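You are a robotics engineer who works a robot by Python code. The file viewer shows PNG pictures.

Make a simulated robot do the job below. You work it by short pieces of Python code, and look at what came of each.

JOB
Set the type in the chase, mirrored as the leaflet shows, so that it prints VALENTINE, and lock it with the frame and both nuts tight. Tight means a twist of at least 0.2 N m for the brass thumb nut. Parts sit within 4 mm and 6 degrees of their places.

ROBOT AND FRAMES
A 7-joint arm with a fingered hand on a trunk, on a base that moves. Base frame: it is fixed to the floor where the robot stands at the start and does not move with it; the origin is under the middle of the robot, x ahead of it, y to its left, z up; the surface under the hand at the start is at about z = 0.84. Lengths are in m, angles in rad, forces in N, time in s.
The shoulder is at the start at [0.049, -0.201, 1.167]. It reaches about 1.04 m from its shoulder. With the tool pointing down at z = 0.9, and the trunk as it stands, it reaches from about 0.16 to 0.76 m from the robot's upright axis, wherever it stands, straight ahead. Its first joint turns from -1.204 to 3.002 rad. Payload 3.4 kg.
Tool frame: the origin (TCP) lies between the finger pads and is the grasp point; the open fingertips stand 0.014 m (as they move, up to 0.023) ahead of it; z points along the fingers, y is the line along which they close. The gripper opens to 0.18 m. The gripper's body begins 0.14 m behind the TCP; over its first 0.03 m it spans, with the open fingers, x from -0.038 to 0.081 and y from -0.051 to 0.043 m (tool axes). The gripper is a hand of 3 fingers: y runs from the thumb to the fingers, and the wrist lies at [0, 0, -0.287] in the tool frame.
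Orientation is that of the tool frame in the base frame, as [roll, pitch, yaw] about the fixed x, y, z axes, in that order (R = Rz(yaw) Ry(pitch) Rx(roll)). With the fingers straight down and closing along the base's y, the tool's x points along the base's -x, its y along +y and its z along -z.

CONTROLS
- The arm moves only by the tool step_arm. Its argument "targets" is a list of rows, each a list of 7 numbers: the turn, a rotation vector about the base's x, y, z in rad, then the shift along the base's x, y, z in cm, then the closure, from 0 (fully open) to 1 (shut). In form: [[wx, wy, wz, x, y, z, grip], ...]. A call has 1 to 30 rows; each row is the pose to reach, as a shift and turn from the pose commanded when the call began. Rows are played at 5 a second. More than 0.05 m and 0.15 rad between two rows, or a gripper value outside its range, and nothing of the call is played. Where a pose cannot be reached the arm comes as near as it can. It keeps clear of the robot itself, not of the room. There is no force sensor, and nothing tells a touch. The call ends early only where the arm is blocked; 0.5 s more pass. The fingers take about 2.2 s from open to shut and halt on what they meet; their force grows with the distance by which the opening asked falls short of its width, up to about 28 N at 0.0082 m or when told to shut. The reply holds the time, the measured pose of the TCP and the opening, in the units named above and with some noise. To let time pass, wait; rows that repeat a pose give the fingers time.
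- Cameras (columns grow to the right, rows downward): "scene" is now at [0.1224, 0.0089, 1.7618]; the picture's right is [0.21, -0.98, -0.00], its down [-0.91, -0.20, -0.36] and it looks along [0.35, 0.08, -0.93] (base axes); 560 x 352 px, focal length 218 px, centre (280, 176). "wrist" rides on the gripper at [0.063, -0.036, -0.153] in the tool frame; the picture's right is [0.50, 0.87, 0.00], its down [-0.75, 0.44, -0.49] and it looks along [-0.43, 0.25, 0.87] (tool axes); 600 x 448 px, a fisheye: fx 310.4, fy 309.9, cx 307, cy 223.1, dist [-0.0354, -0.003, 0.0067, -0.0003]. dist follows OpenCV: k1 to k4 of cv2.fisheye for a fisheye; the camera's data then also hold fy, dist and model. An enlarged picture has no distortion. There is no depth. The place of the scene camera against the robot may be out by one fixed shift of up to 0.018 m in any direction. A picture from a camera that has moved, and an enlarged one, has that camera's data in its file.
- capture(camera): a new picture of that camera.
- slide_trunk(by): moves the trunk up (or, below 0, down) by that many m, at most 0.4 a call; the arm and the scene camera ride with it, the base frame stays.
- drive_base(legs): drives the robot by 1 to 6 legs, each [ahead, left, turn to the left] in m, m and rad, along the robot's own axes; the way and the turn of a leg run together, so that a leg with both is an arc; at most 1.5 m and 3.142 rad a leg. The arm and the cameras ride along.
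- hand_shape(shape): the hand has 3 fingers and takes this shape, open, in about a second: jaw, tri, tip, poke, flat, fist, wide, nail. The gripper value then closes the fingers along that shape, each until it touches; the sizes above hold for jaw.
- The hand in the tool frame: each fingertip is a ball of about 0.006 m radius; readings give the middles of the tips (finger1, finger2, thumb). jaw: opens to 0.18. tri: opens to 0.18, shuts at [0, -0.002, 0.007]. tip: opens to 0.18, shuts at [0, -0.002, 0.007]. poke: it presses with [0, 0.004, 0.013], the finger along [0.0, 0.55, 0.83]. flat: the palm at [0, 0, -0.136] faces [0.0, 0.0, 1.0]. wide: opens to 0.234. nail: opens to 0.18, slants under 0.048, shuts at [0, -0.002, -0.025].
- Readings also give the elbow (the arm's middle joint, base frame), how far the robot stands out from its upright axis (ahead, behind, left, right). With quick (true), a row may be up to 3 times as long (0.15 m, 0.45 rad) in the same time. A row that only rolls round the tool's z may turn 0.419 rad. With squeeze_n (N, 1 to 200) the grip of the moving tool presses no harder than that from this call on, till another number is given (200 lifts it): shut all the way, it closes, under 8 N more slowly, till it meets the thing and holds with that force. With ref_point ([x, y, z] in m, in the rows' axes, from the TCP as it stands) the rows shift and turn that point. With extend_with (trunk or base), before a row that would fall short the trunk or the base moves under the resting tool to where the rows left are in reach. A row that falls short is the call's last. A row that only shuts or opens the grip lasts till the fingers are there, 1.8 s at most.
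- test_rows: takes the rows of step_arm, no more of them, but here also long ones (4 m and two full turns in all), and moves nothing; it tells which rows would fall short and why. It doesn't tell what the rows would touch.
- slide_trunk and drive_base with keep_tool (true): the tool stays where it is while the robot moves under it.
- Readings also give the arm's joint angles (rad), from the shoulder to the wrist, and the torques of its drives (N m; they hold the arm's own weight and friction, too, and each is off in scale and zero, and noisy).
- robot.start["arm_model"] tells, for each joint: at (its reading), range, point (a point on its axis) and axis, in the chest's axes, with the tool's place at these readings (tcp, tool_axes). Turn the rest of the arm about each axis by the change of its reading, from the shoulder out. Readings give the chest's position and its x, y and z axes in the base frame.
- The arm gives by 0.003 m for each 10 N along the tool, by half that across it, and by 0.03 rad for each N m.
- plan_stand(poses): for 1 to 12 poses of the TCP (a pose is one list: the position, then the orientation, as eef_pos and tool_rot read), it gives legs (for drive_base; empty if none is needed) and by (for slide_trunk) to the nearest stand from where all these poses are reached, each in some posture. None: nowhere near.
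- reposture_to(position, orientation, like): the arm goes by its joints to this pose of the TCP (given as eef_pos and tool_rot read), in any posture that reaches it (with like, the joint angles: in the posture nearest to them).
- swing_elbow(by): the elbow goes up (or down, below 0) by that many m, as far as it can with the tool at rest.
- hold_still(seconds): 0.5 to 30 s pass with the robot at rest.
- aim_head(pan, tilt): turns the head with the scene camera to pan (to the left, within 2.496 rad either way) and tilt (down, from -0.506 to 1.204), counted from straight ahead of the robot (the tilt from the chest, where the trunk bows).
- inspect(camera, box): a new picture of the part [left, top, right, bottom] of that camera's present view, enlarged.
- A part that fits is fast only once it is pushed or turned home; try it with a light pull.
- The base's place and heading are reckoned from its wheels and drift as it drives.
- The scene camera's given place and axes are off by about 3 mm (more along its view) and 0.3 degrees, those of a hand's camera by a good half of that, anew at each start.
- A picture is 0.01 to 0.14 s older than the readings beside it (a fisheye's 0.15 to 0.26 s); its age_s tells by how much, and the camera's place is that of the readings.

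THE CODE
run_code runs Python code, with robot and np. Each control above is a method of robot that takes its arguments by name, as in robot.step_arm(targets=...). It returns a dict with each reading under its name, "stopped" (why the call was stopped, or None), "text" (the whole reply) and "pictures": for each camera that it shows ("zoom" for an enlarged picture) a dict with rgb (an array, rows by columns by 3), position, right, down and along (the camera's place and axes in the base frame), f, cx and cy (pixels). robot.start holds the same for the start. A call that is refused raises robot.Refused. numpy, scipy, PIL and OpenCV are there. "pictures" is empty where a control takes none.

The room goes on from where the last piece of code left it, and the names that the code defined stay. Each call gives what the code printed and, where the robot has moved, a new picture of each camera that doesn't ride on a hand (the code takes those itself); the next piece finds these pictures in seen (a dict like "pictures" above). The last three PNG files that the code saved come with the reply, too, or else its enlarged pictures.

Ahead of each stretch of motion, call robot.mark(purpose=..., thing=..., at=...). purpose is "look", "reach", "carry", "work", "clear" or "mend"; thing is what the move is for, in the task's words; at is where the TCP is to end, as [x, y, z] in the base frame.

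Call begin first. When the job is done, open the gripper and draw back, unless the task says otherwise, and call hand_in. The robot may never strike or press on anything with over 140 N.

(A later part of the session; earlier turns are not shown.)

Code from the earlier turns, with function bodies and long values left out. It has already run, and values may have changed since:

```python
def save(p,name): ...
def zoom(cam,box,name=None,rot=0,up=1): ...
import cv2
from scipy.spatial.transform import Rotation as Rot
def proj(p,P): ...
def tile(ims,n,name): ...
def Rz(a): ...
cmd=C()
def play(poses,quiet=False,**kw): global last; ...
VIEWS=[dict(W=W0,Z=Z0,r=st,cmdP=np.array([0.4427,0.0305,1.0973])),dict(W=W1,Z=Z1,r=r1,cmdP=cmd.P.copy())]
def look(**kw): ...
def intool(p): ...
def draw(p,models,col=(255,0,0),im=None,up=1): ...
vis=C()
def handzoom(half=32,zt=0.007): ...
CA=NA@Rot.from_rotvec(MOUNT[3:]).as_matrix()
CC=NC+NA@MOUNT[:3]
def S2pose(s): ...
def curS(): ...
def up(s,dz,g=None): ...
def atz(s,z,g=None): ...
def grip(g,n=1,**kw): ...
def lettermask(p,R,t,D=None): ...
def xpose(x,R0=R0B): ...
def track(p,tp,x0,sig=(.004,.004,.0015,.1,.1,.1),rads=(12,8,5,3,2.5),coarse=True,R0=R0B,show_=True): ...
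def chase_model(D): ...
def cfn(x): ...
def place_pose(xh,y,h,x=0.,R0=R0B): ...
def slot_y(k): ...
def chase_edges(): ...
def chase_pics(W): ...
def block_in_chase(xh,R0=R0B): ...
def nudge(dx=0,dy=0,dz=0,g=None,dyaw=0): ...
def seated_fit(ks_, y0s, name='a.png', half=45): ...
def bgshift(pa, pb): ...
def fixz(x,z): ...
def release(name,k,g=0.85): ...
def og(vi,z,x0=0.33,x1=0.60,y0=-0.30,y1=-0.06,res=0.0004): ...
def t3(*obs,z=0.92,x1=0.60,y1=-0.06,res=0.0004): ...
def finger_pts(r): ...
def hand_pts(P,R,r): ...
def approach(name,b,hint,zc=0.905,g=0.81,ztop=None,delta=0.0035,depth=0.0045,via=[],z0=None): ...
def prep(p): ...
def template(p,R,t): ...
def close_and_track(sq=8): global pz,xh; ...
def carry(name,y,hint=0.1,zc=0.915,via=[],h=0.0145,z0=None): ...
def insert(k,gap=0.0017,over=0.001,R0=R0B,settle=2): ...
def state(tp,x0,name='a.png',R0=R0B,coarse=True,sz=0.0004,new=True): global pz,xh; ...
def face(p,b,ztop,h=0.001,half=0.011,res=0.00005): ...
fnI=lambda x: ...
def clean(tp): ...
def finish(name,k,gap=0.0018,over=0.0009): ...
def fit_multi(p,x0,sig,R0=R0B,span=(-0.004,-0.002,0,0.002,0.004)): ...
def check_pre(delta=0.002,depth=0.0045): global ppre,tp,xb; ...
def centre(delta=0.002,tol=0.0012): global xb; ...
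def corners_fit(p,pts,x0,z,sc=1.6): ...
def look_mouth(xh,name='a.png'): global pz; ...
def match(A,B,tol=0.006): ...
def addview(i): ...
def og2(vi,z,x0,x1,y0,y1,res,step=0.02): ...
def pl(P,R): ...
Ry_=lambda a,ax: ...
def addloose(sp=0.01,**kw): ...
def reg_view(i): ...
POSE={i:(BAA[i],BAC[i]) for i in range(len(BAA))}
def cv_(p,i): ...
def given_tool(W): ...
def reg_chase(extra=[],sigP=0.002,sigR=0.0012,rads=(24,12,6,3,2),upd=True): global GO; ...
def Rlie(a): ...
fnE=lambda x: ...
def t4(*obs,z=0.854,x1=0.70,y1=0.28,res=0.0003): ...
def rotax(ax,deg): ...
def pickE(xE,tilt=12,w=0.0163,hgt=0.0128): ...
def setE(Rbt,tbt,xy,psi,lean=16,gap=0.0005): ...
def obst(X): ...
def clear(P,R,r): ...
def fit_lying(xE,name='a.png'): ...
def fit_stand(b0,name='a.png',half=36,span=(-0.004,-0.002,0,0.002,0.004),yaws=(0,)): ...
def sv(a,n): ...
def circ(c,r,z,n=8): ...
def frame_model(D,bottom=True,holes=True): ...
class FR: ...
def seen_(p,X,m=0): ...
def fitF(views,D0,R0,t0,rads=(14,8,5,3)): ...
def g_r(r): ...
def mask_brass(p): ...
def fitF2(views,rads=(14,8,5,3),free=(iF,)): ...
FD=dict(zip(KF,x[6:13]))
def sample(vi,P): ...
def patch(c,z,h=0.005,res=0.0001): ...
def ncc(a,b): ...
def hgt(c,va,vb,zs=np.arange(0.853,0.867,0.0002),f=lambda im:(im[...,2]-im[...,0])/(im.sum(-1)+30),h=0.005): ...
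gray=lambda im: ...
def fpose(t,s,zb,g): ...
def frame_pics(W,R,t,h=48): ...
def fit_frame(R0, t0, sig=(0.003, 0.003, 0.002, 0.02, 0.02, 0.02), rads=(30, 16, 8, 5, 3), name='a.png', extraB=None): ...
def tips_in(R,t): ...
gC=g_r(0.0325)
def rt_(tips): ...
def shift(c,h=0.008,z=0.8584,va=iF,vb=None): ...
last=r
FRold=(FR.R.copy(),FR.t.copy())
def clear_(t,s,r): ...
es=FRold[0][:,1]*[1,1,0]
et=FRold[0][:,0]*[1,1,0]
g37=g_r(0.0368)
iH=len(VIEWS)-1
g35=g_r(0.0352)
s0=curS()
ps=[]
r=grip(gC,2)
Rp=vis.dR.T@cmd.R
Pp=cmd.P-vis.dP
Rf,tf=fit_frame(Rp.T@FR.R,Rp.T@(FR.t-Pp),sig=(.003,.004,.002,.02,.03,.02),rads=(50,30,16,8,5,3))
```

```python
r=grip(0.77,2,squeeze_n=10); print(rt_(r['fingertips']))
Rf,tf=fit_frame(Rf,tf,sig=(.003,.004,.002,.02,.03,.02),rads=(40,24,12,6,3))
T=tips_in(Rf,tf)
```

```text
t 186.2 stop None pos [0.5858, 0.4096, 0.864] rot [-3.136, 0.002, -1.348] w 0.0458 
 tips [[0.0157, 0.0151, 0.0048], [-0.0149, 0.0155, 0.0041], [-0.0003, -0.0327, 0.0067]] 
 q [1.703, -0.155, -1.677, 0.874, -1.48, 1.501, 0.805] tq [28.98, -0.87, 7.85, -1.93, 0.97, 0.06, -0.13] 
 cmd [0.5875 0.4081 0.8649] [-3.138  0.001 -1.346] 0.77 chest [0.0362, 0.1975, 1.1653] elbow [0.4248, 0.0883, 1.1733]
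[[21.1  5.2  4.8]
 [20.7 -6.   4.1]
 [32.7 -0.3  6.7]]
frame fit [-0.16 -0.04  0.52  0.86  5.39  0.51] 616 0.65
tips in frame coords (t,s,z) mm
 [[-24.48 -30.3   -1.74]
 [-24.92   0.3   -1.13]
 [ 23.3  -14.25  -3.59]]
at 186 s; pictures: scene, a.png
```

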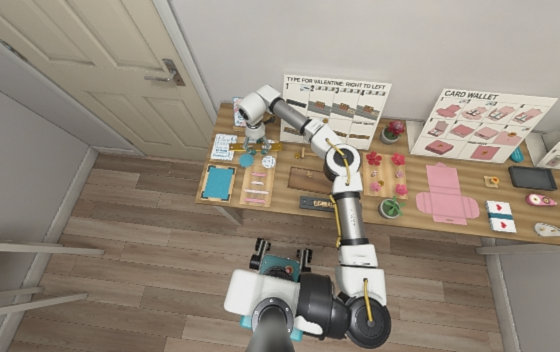

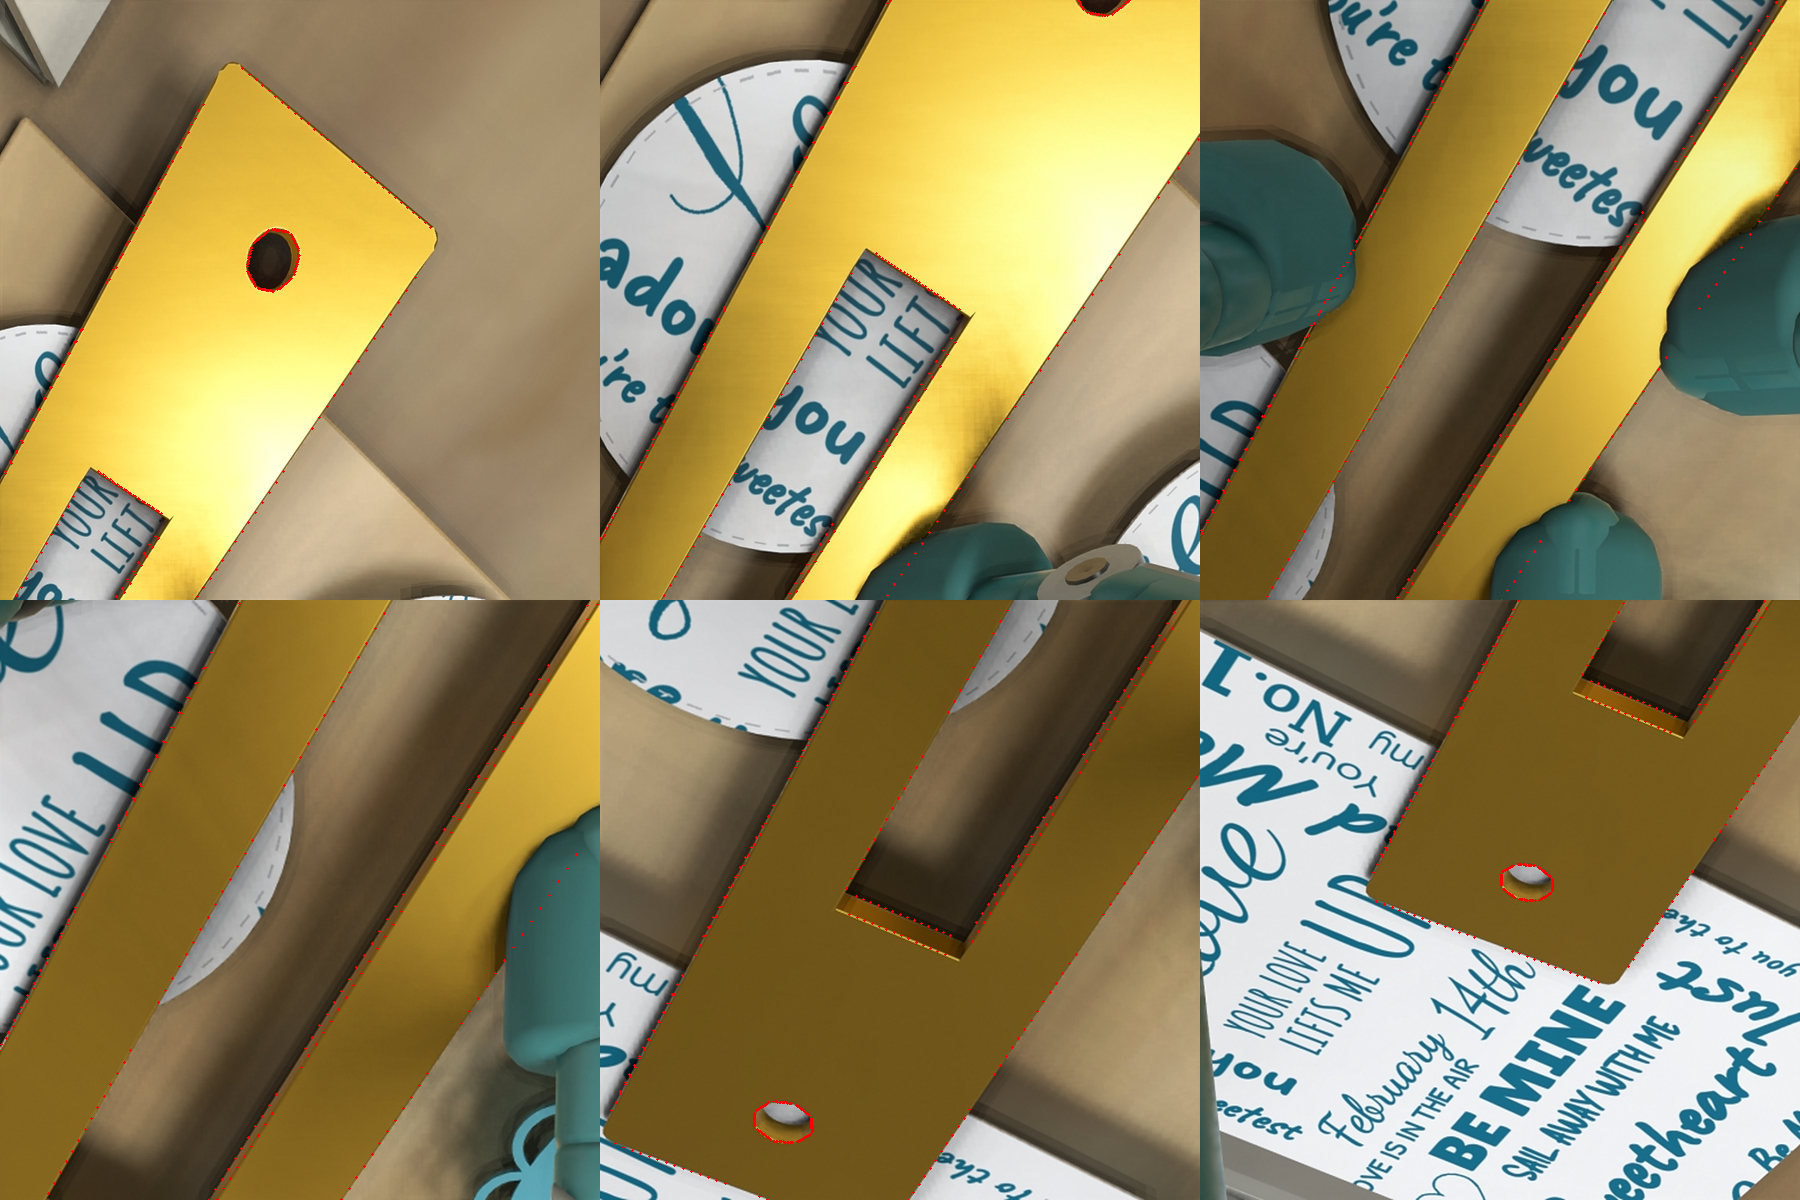

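```python
robot.mark(purpose='carry',thing='frame',at=[0.383,0.031,0.873])
s0=curS(); ps=[S2pose(up(s0,dz)) for dz in (0.0015,0.0035,0.0065,0.010,0.0125,0.013,0.013,0.013)]
r=play(ps); print(rt_(r['fingertips']))
Rf0,tf0=Rf,tf
Rf,tf=fit_frame(Rf0@Rot.from_rotvec([-0.04,0,0]).as_matrix(),tf0-Rf0@[0,0,0.001],sig=(.003,.003,.004,.06,.05,.02),rads=(60,40,24,12,6,3))
T=tips_in(Rf,tf)
Rp=vis.dR.T@cmd.R; Pp=cmd.P-vis.dP; print(Pp+Rp@tf,Rot.from_matrix(Rp@Rf).as_euler('xyz'))
print([ (Pp+Rp@(tf+Rf@[0,s,0]))[2].round(4) for s in (-0.125,-0.065,0,0.125)])
```

```text
t 187.9 stop None pos [0.5857, 0.4096, 0.876] rot [-3.138, 0.0, -1.348] w 0.0449 
 tips [[0.0124, 0.0152, 0.0036], [-0.013, 0.0142, 0.0038], [0.0002, -0.0312, 0.007]] 
 q [1.719, -0.155, -1.667, 0.873, -1.471, 1.518, 0.805] tq [29.89, -1.76, 8.42, -1.96, 1.04, 0.06, -0.04] 
 cmd [0.5875 0.4081 0.8779] [-3.138  0.001 -1.346] 0.77 chest [0.0365, 0.1976, 1.1653] elbow [0.4236, 0.0867, 1.183]
[[18.3  7.   3.6]
 [18.4 -5.8  3.8]
 [31.2  0.2  7. ]]
frame fit [  -0.61    0.68   -2.66   -8.02 -125.04  -16.64] 658 0.66
tips in frame coords (t,s,z) mm
 [[-23.09 -28.1    4.75]
 [-22.45  -2.7    5.61]
 [ 22.37 -14.91  -3.74]]
[0.59081282 0.42826253 0.87090903] [-0.04352147 -0.12118235  0.20956257]
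[np.float64(0.8763), np.float64(0.8737), np.float64(0.8709), np.float64(0.8655)]
at 188 s; pictures: scene, a.png
```

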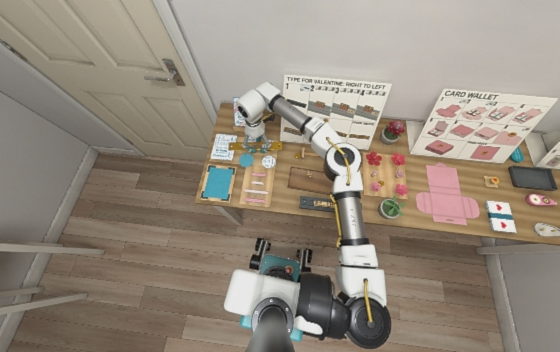

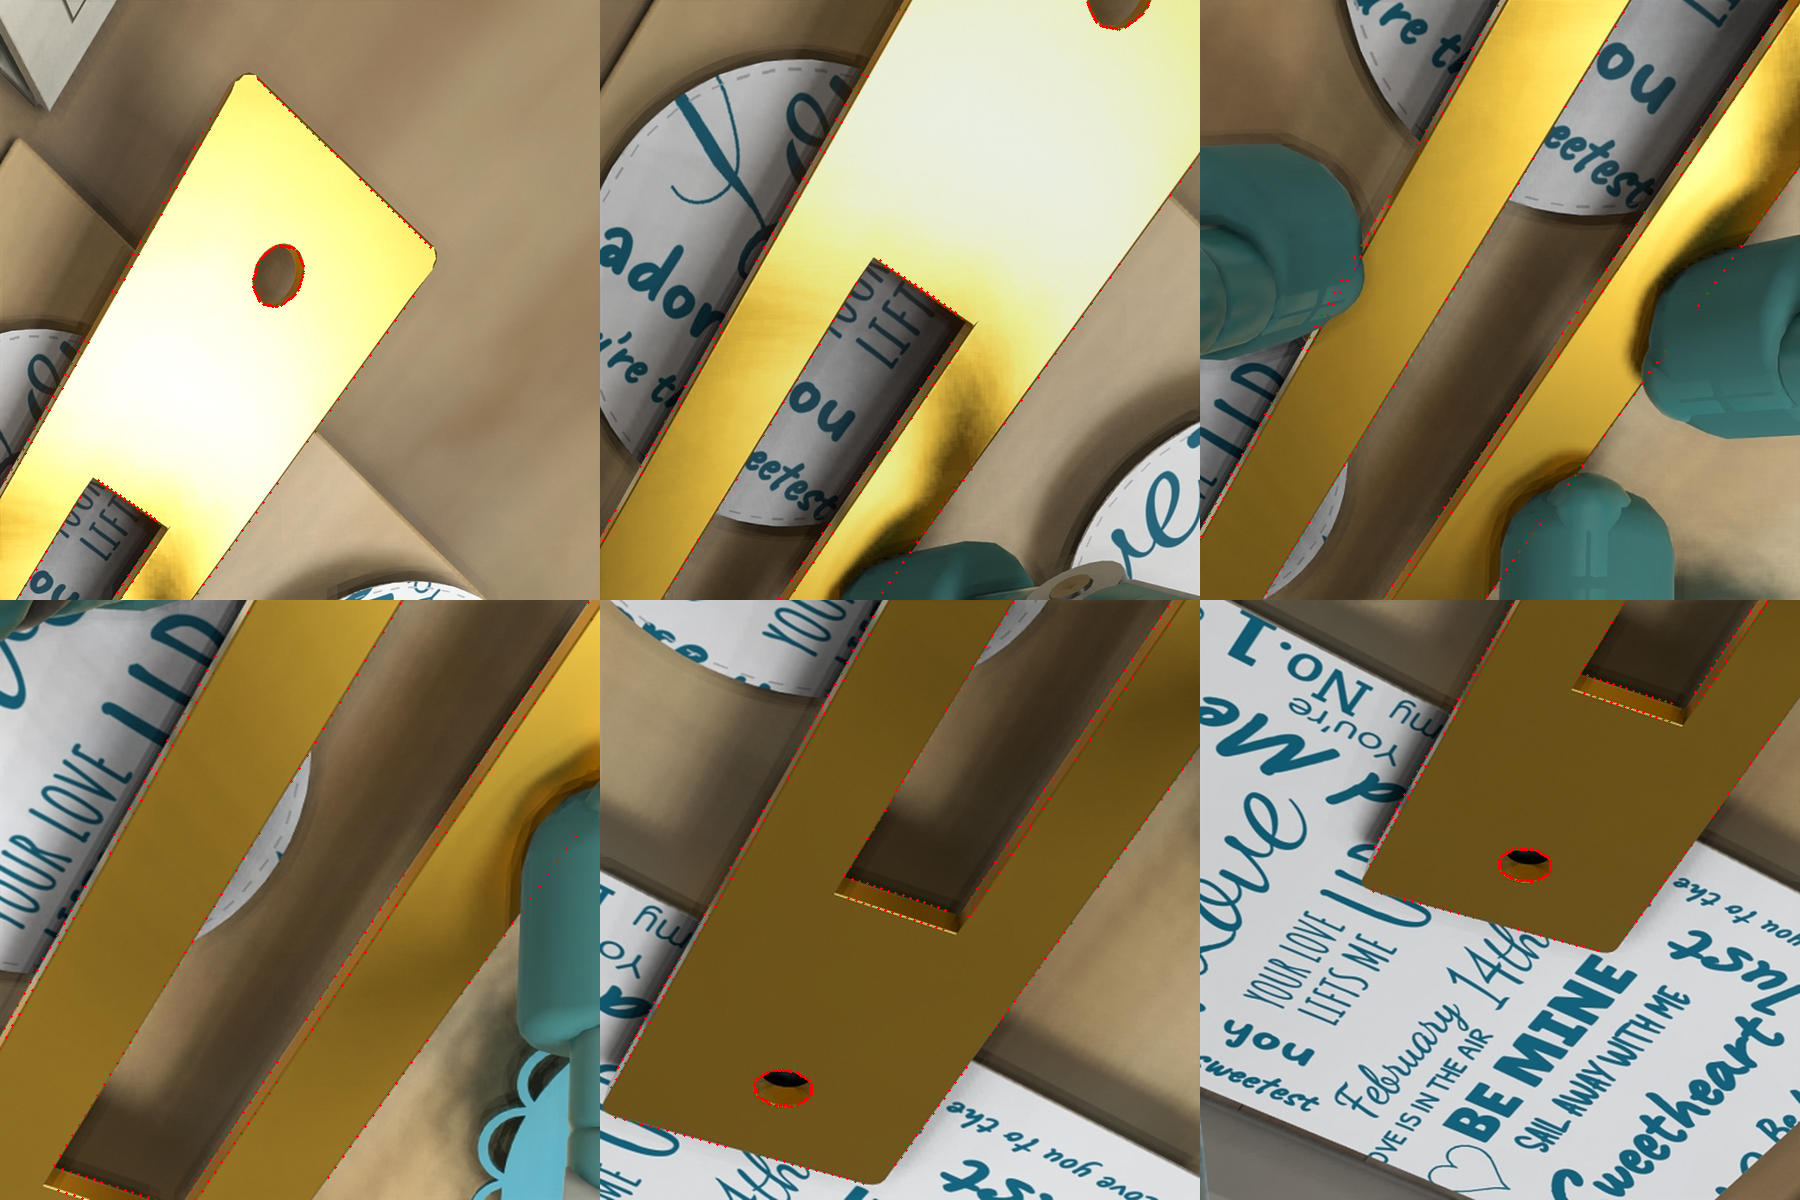

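```python
Rf,tf=fit_frame(Rf,tf,sig=(.003,.003,.004,.06,.08,.03),rads=(40,24,12,6,3))
T=tips_in(Rf,tf)
W=fit_frame.W; ims=[]
for tp in last['fingertips']:
    u,v=proj(intool(W),np.array(tp)); p=intool(zoom('wrist',[int(u-32),int(v-32),int(u+32),int(v+32)]))
    im=draw(p,[(*frame_model(FD),Rf,tf)]); c=proj(p,np.array(tp)); rr=np.linalg.norm(proj(p,np.array(tp)+0.0062*p['right'])-c)
    cv2.circle(im,tuple(int(k) for k in c),int(rr),(255,255,255),1); ims.append(im)
tile(ims,3,'b.png')
```

```text
frame fit [-0.01 -0.02  0.02  0.41  0.65  0.09] 652 0.63
tips in frame coords (t,s,z) mm
 [[-23.09 -28.08   4.73]
 [-22.44  -2.68   5.58]
 [ 22.38 -14.9   -3.74]]
at 188 s; pictures: a.png, b.png
```

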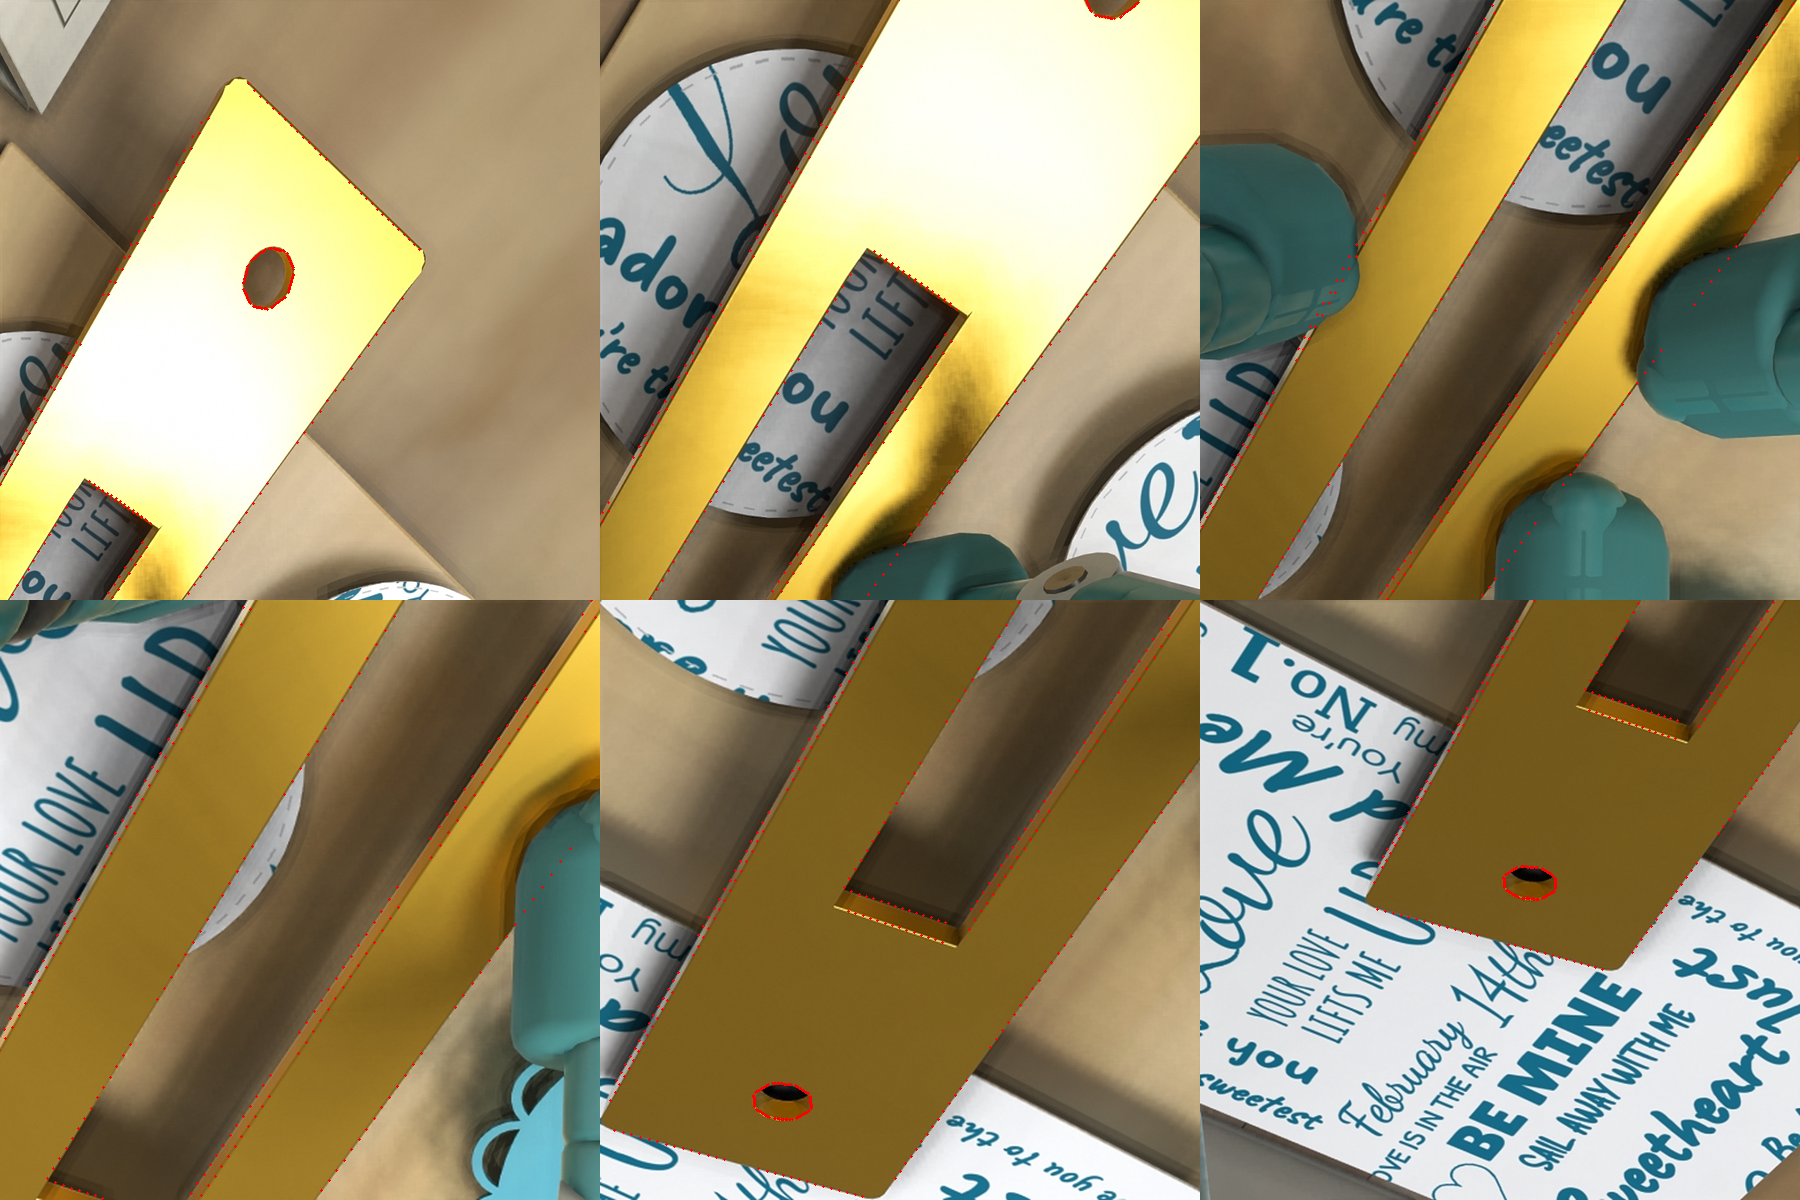

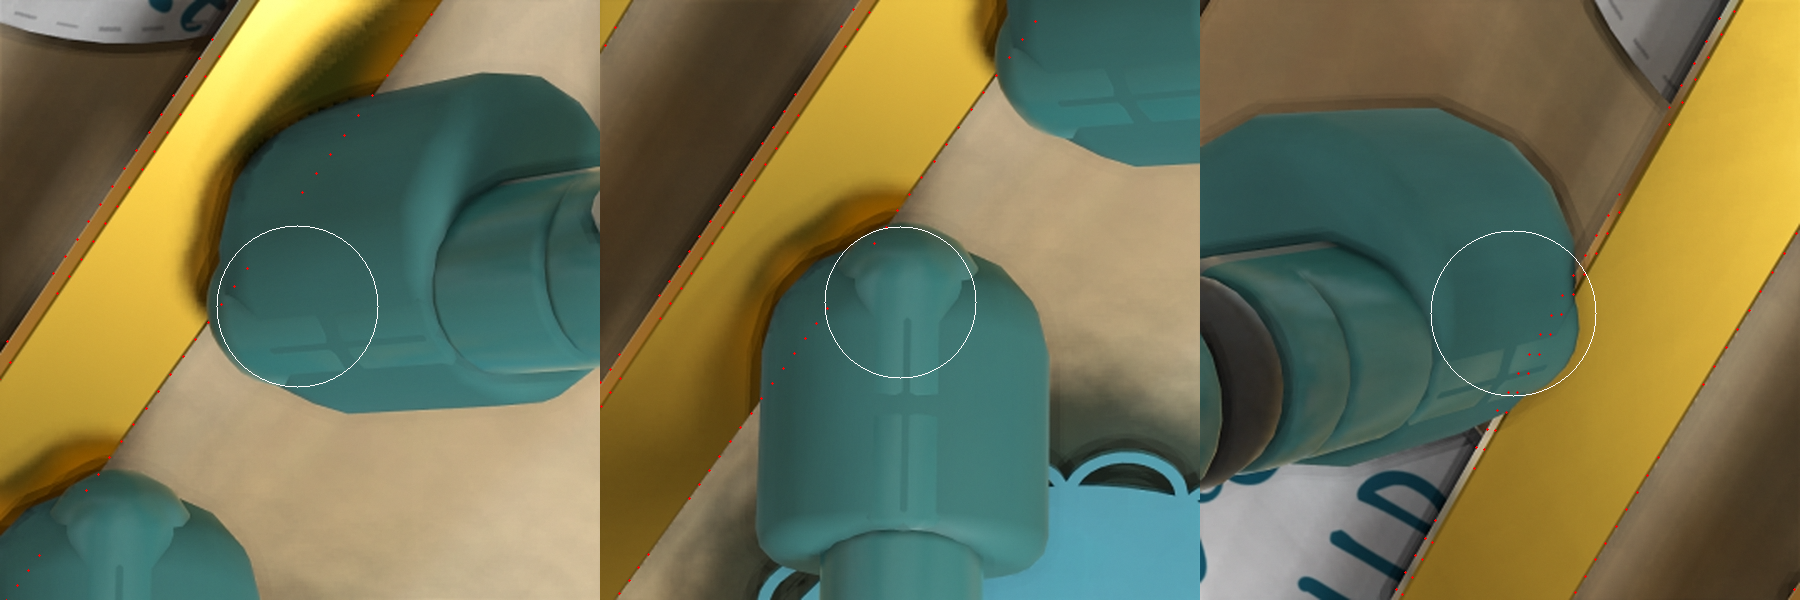

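```python
robot.mark(purpose='mend',thing='frame',at=[0.591,0.401,0.866])
s0=curS(); ps=[]
for f_,dz,g in ((0.15,-1,0.77),(0.45,-2.5,0.77),(0.8,-4.5,0.77),(1,-6.5,0.77),(1,-8,0.77),(1,-8,g37),(1,-10,g37),(1,-12,g37),(1,-13,g37),(1,-13,g37),(1,-13,g37)):
    s=s0.copy(); s[:3]+=f_*(-9*es+3.0*et)/1000; s[2]+=dz/1000; s[3]-=f_*np.radians(2.0); s[6]=g; ps.append(S2pose(s))
r=play(ps); print(rt_(r['fingertips']))
Rp=vis.dR.T@cmd.R; Pp=cmd.P-vis.dP
Rf,tf=fit_frame(Rp.T@Rz(0.181),Rp.T@(np.r_[(FRold[1]-0.012*es+0.006*et)[:2],0.8613]-Pp),sig=(.003,.004,.002,.02,.04,.03),rads=(60,40,24,12,6,3))
T=tips_in(Rf,tf)
FR.R=Rp@Rf; FR.t=Pp+Rp@tf; print(FR.t,Rot.from_matrix(FR.R).as_euler('xyz'),((FR.t-FRold[1])@FRold[0]*1000).round(1))
W=look(x0=0.46,x1=0.66,y0=0.33,y1=0.54,size=80,step=56); iH=len(VIEWS)-1; POSE[iH]=(Rp@CA,Pp+Rp@CC)
sv(og2(iH,0.8587,0.47,0.66,0.31,0.57,0.0002),'b.png')
```

```text
t 191.1 stop None pos [0.5901, 0.4008, 0.8648] rot [-3.139, 0.001, -1.381] w 0.0608 
 tips [[0.0306, 0.0192, 0.0069], [-0.0325, 0.0187, 0.0074], [0.0006, -0.0375, 0.0079]] 
 q [1.703, -0.14, -1.676, 0.878, -1.478, 1.503, 0.822] tq [28.02, -1.54, 7.99, -1.89, 0.87, -0.03, -0.05] 
 cmd [0.5924 0.4    0.8649] [-3.138  0.001 -1.381] 0.66 chest [0.0362, 0.1975, 1.1653] elbow [0.4264, 0.0821, 1.1728]
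[[36.1  1.3  6.9]
 [37.5  0.1  7.4]
 [37.5  0.6  7.9]]
frame fit [ 0.95  0.09 -0.42  2.42 -0.69  0.61] 628 0.66
tips in frame coords (t,s,z) mm
 [[-27.69 -46.45  -3.01]
 [-27.57  16.65  -3.6 ]
 [ 28.83 -16.11  -4.23]]
[0.59609947 0.42042156 0.860884  ] [ 0.00242189 -0.00068971  0.18161118] [  7.  -11.9  -0.1]
at 191 s; pictures: scene, a.png, b.png
```

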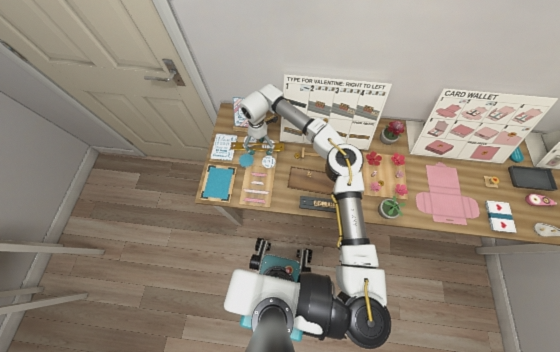

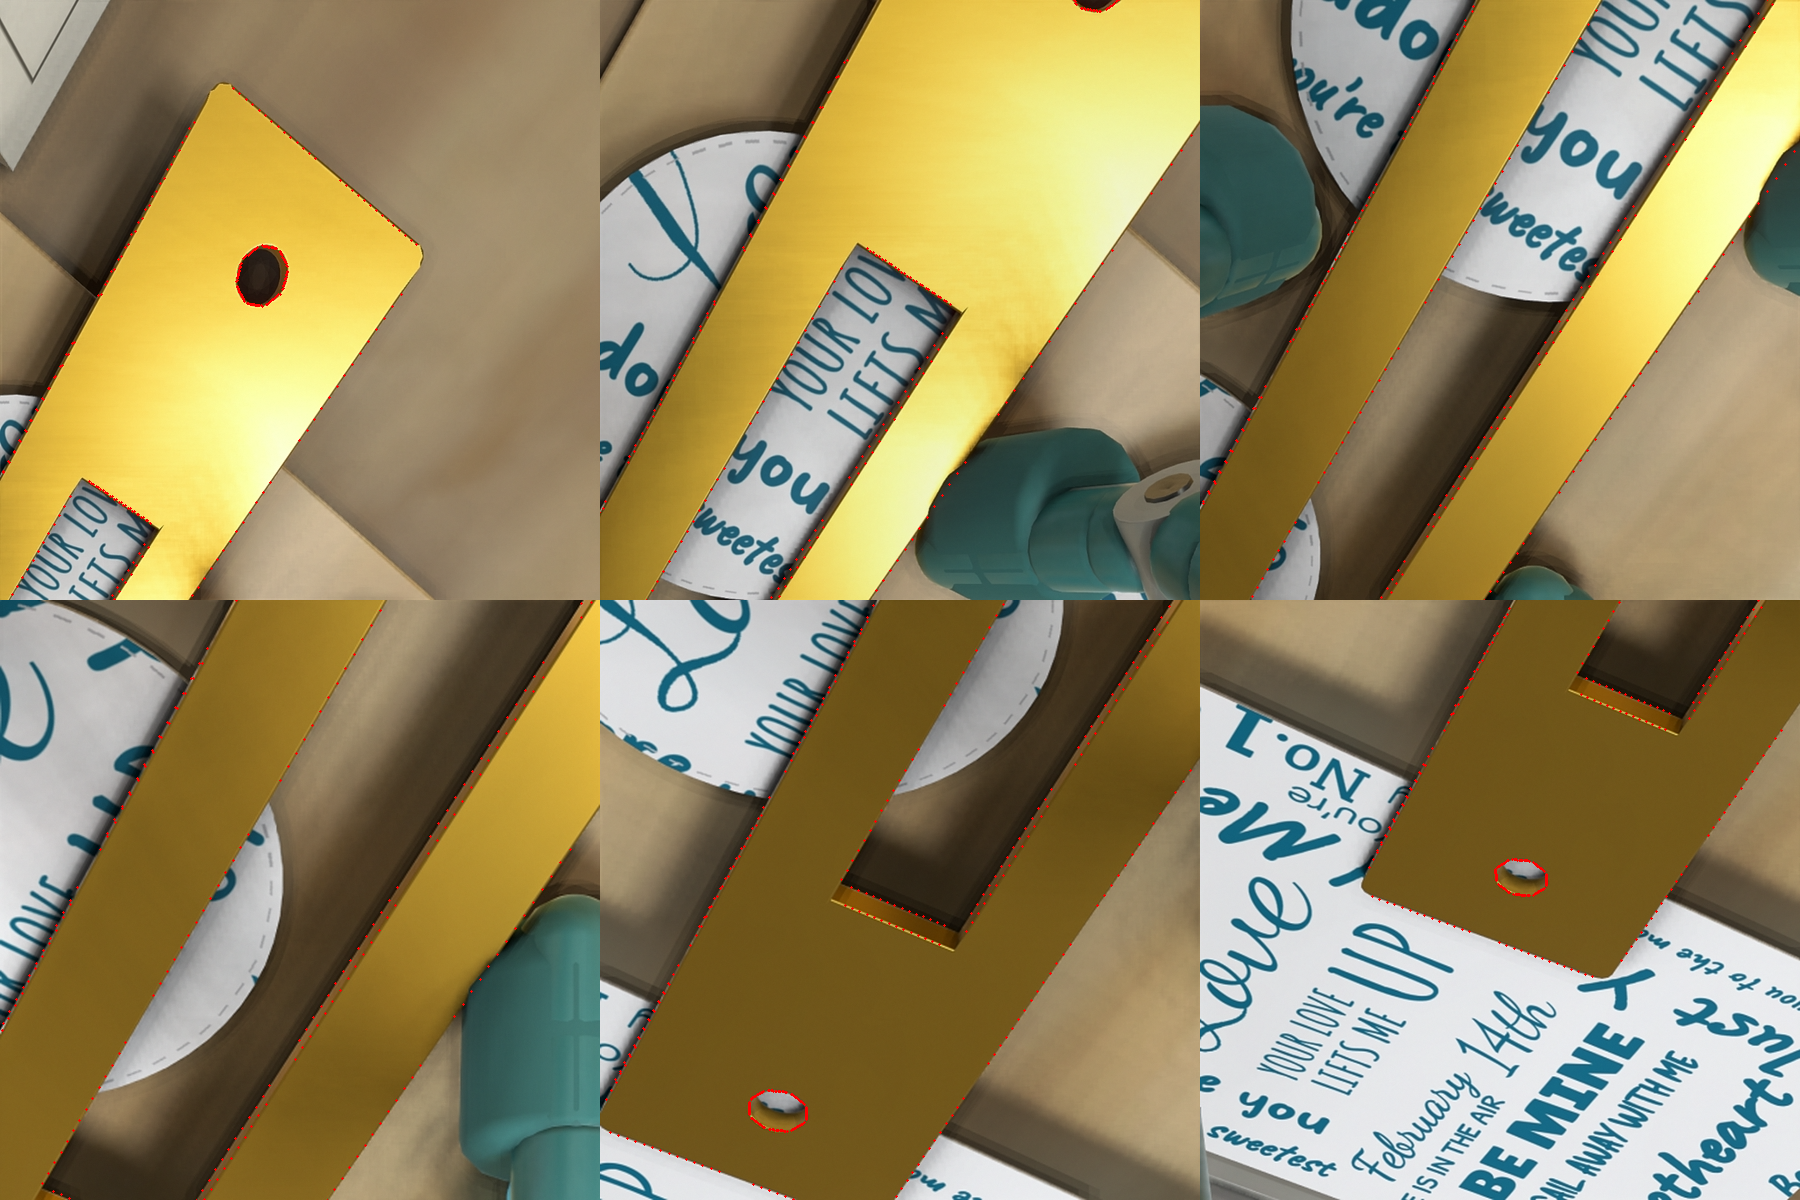

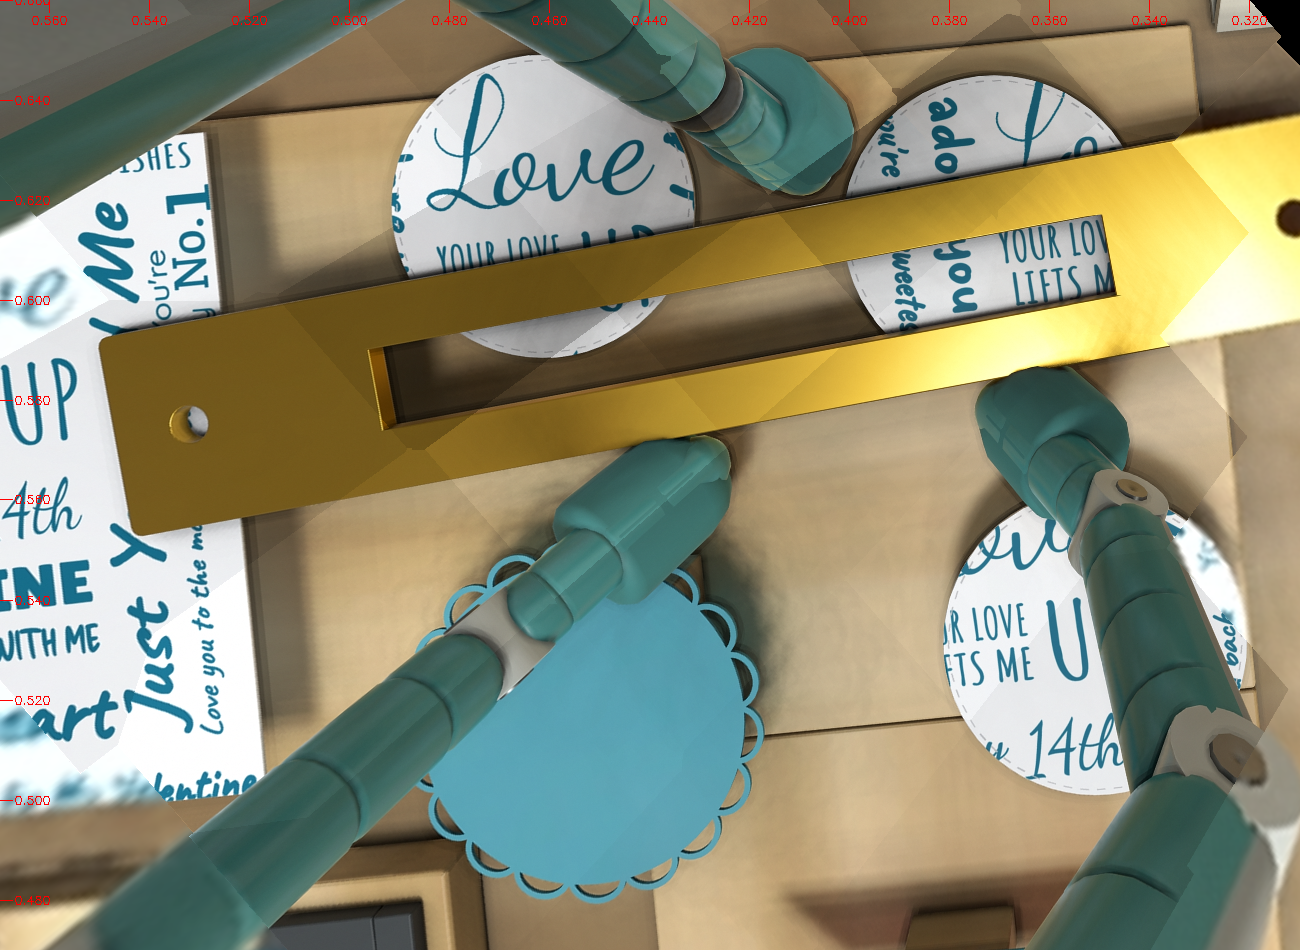

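```python
print(((Pp+Rp@[0,0,0.007]-FR.t)@FR.R*1000).round(2))
c0=(Pp+Rp@[0,0,0.007]-FR.t)@FR.R*1000
ps=[]
for f_ in (0.1,0.3,0.55,0.8,0.95,1,1,1):
    w=c0+(np.array([-8.8,-4,-5.6])-c0)*f_; ps.append(S2pose(fpose(*w,g35)))
r=play(ps,squeeze_n=6); print(rt_(r['fingertips']))
Rp=vis.dR.T@cmd.R; Pp=cmd.P-vis.dP
Rf,tf=fit_frame(Rp.T@FR.R,Rp.T@(FR.t-Pp),sig=(.003,.004,.002,.02,.03,.02),rads=(50,30,16,8,5,3))
T=tips_in(Rf,tf); print('nominal',((np.array([0,0,.007])-tf)@Rf*1000).round(2))
if abs(T[2,1]+0.004)<0.003 and T[:,2].max()<-0.004:
    r=grip(gC,2); print(rt_(r['fingertips']))
    Rf,tf=fit_frame(Rf,tf,sig=(.003,.004,.003,.02,.04,.02),rads=(50,30,16,8,5,3))
    T=tips_in(Rf,tf); print(Pp+Rp@tf,Rot.from_matrix(Rp@Rf).as_euler('xyz'))
save(handzoom(110),'b.png')
```

```text
[ -8.67 -15.74  -3.22]
t 192.7 stop None pos [0.5882, 0.4122, 0.8625] rot [-3.131, 0.003, -1.389] w 0.0577 
 tips [[0.0299, 0.0178, 0.0069], [-0.0303, 0.0189, 0.0072], [0.0006, -0.0364, 0.0076]] 
 q [1.7, -0.166, -1.679, 0.857, -1.484, 1.494, 0.84] tq [27.67, -1.58, 7.88, -1.63, 0.85, -0.06, -0.04] 
 cmd [0.5901 0.4115 0.8626] [-3.135  0.003 -1.387] 0.678 chest [0.0362, 0.1975, 1.1653] elbow [0.425, 0.0937, 1.171]
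[[34.8  0.5  6.9]
 [35.7 -1.2  7.2]
 [36.4  0.6  7.6]]
frame fit [ 0.2  -0.67  0.77  1.71  2.93  2.54] 612 0.7
tips in frame coords (t,s,z) mm
 [[-26.86 -33.17  -6.29]
 [-27.81  27.03  -6.7 ]
 [ 27.41  -4.01  -6.88]]
nominal [-8.99 -3.32 -6.39]
t 194.1 stop None pos [0.5881, 0.4123, 0.8621] rot [-3.133, 0.003, -1.389] w 0.05 
 tips [[0.0255, 0.0168, 0.0072], [-0.0263, 0.0172, 0.0068], [0.0003, -0.0333, 0.0071]] 
 q [1.698, -0.166, -1.679, 0.859, -1.484, 1.494, 0.84] tq [29.37, -1.77, 8.56, -1.68, 0.97, 0.03, -0.03] 
 cmd [0.5901 0.4115 0.8626] [-3.135  0.003 -1.387] 0.708 chest [0.0363, 0.1976, 1.1653] elbow [0.425, 0.0937, 1.171]
[[30.5  1.8  7.2]
 [31.4 -1.7  6.8]
 [33.3  0.3  7.1]]
frame fit [-0.62 -0.11  0.56  0.19  1.   -2.38] 603 0.69
tips in frame coords (t,s,z) mm
 [[-25.16 -28.73  -7.18]
 [-25.55  23.07  -6.88]
 [ 24.95  -3.53  -6.93]]
[0.59582791 0.41957173 0.86221879] [0.00431995 0.00324057 0.18178721]
at 194 s; pictures: scene, a.png, b.png
```

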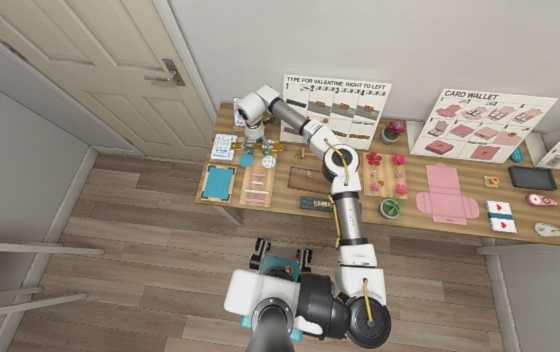

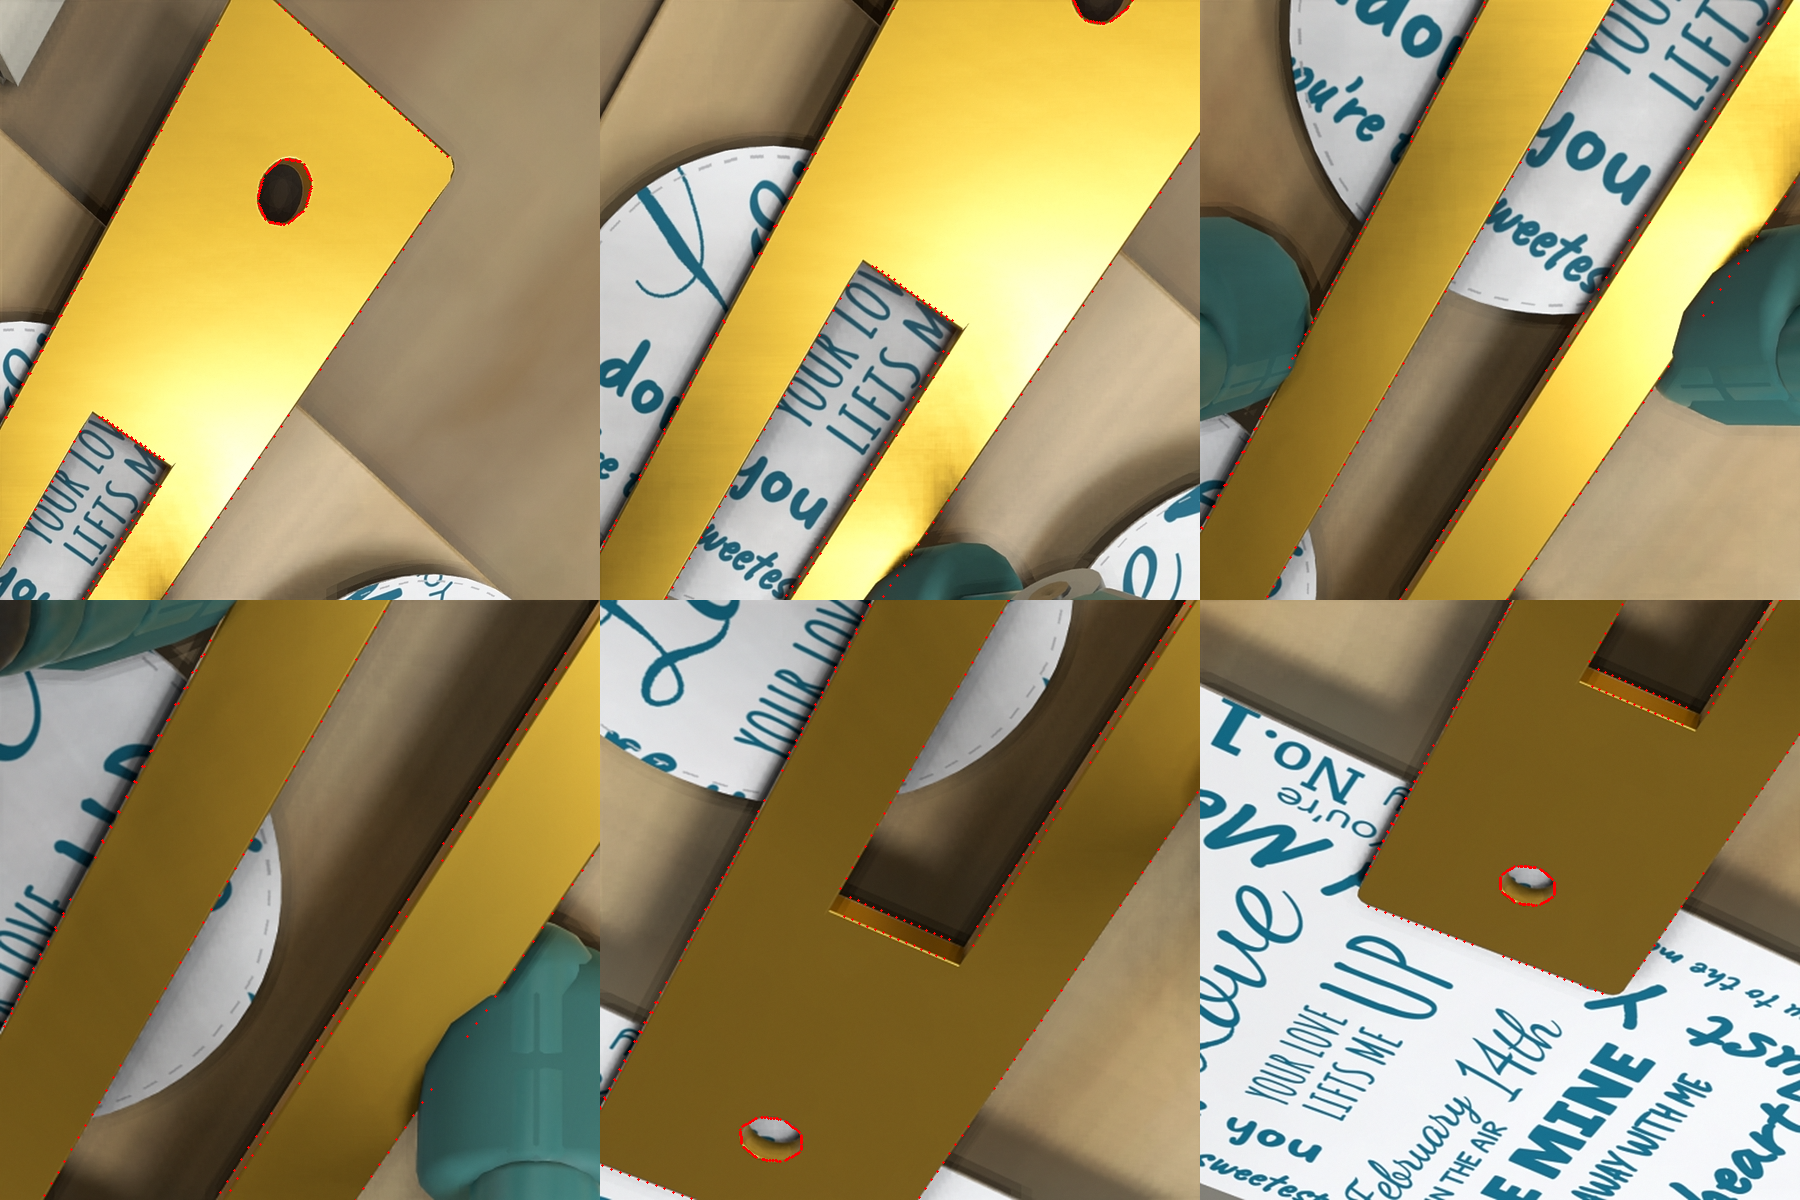

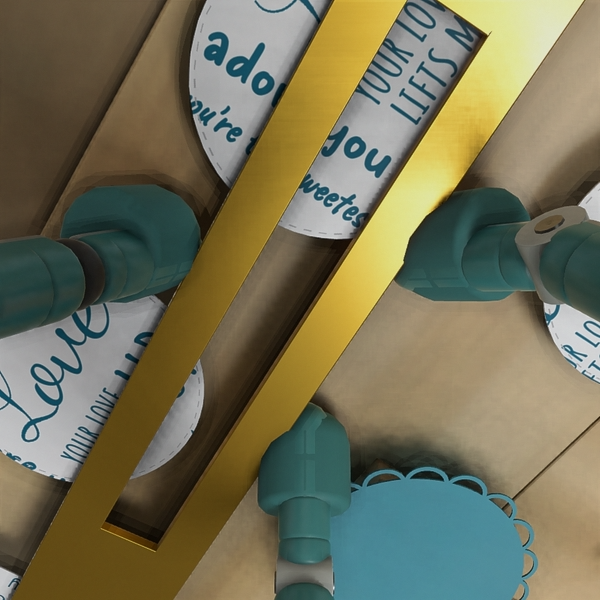

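```python
robot.mark(purpose='carry',thing='frame',at=[0.382,0.042,0.873])
s0=curS(); ps=[S2pose(up(s0,dz)) for dz in (0.0015,0.004,0.007,0.0095,0.010,0.010,0.010)]
r=play(ps); print(rt_(r['fingertips']))
Rf0,tf0=Rf,tf
Rf,tf=fit_frame(Rf0,tf0,sig=(.003,.003,.004,.06,.08,.02),rads=(60,40,24,12,6,3))
T=tips_in(Rf,tf)
Rp=vis.dR.T@cmd.R; Pp=cmd.P-vis.dP; print(Pp+Rp@tf,Rot.from_matrix(Rp@Rf).as_euler('xyz'))
print([ (Pp+Rp@(tf+Rf@[0,s,0]))[2].round(4) for s in (-0.125,-0.065,0,0.125)])
```

```text
t 195.6 stop None pos [0.5875, 0.4128, 0.8711] rot [-3.133, 0.003, -1.389] w 0.0502 
 tips [[0.026, 0.0167, 0.0067], [-0.0267, 0.0171, 0.007], [0.0005, -0.0331, 0.0082]] 
 q [1.712, -0.166, -1.67, 0.857, -1.477, 1.508, 0.838] tq [30.11, -1.61, 8.82, -2.22, 1.06, 0.01, -0.06] 
 cmd [0.5901 0.4115 0.8726] [-3.135  0.003 -1.387] 0.708 chest [0.0365, 0.1977, 1.1653] elbow [0.4233, 0.0924, 1.1785]
[[30.9  1.5  6.7]
 [31.7 -1.5  7. ]
 [33.1  0.5  8.2]]
frame fit [ -0.13   0.06  -0.97 -19.62  -0.54  -0.62] 610 0.77
tips in frame coords (t,s,z) mm
 [[-24.92 -29.19  -6.27]
 [-25.34  23.51  -5.64]
 [ 24.88  -3.64  -7.15]]
[0.59568782 0.41961358 0.87125318] [-0.01529957  0.00269925  0.18116612]
[np.float64(0.8732), np.float64(0.8722), np.float64(0.8713), np.float64(0.8693)]
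at 196 s; pictures: scene, a.png
```

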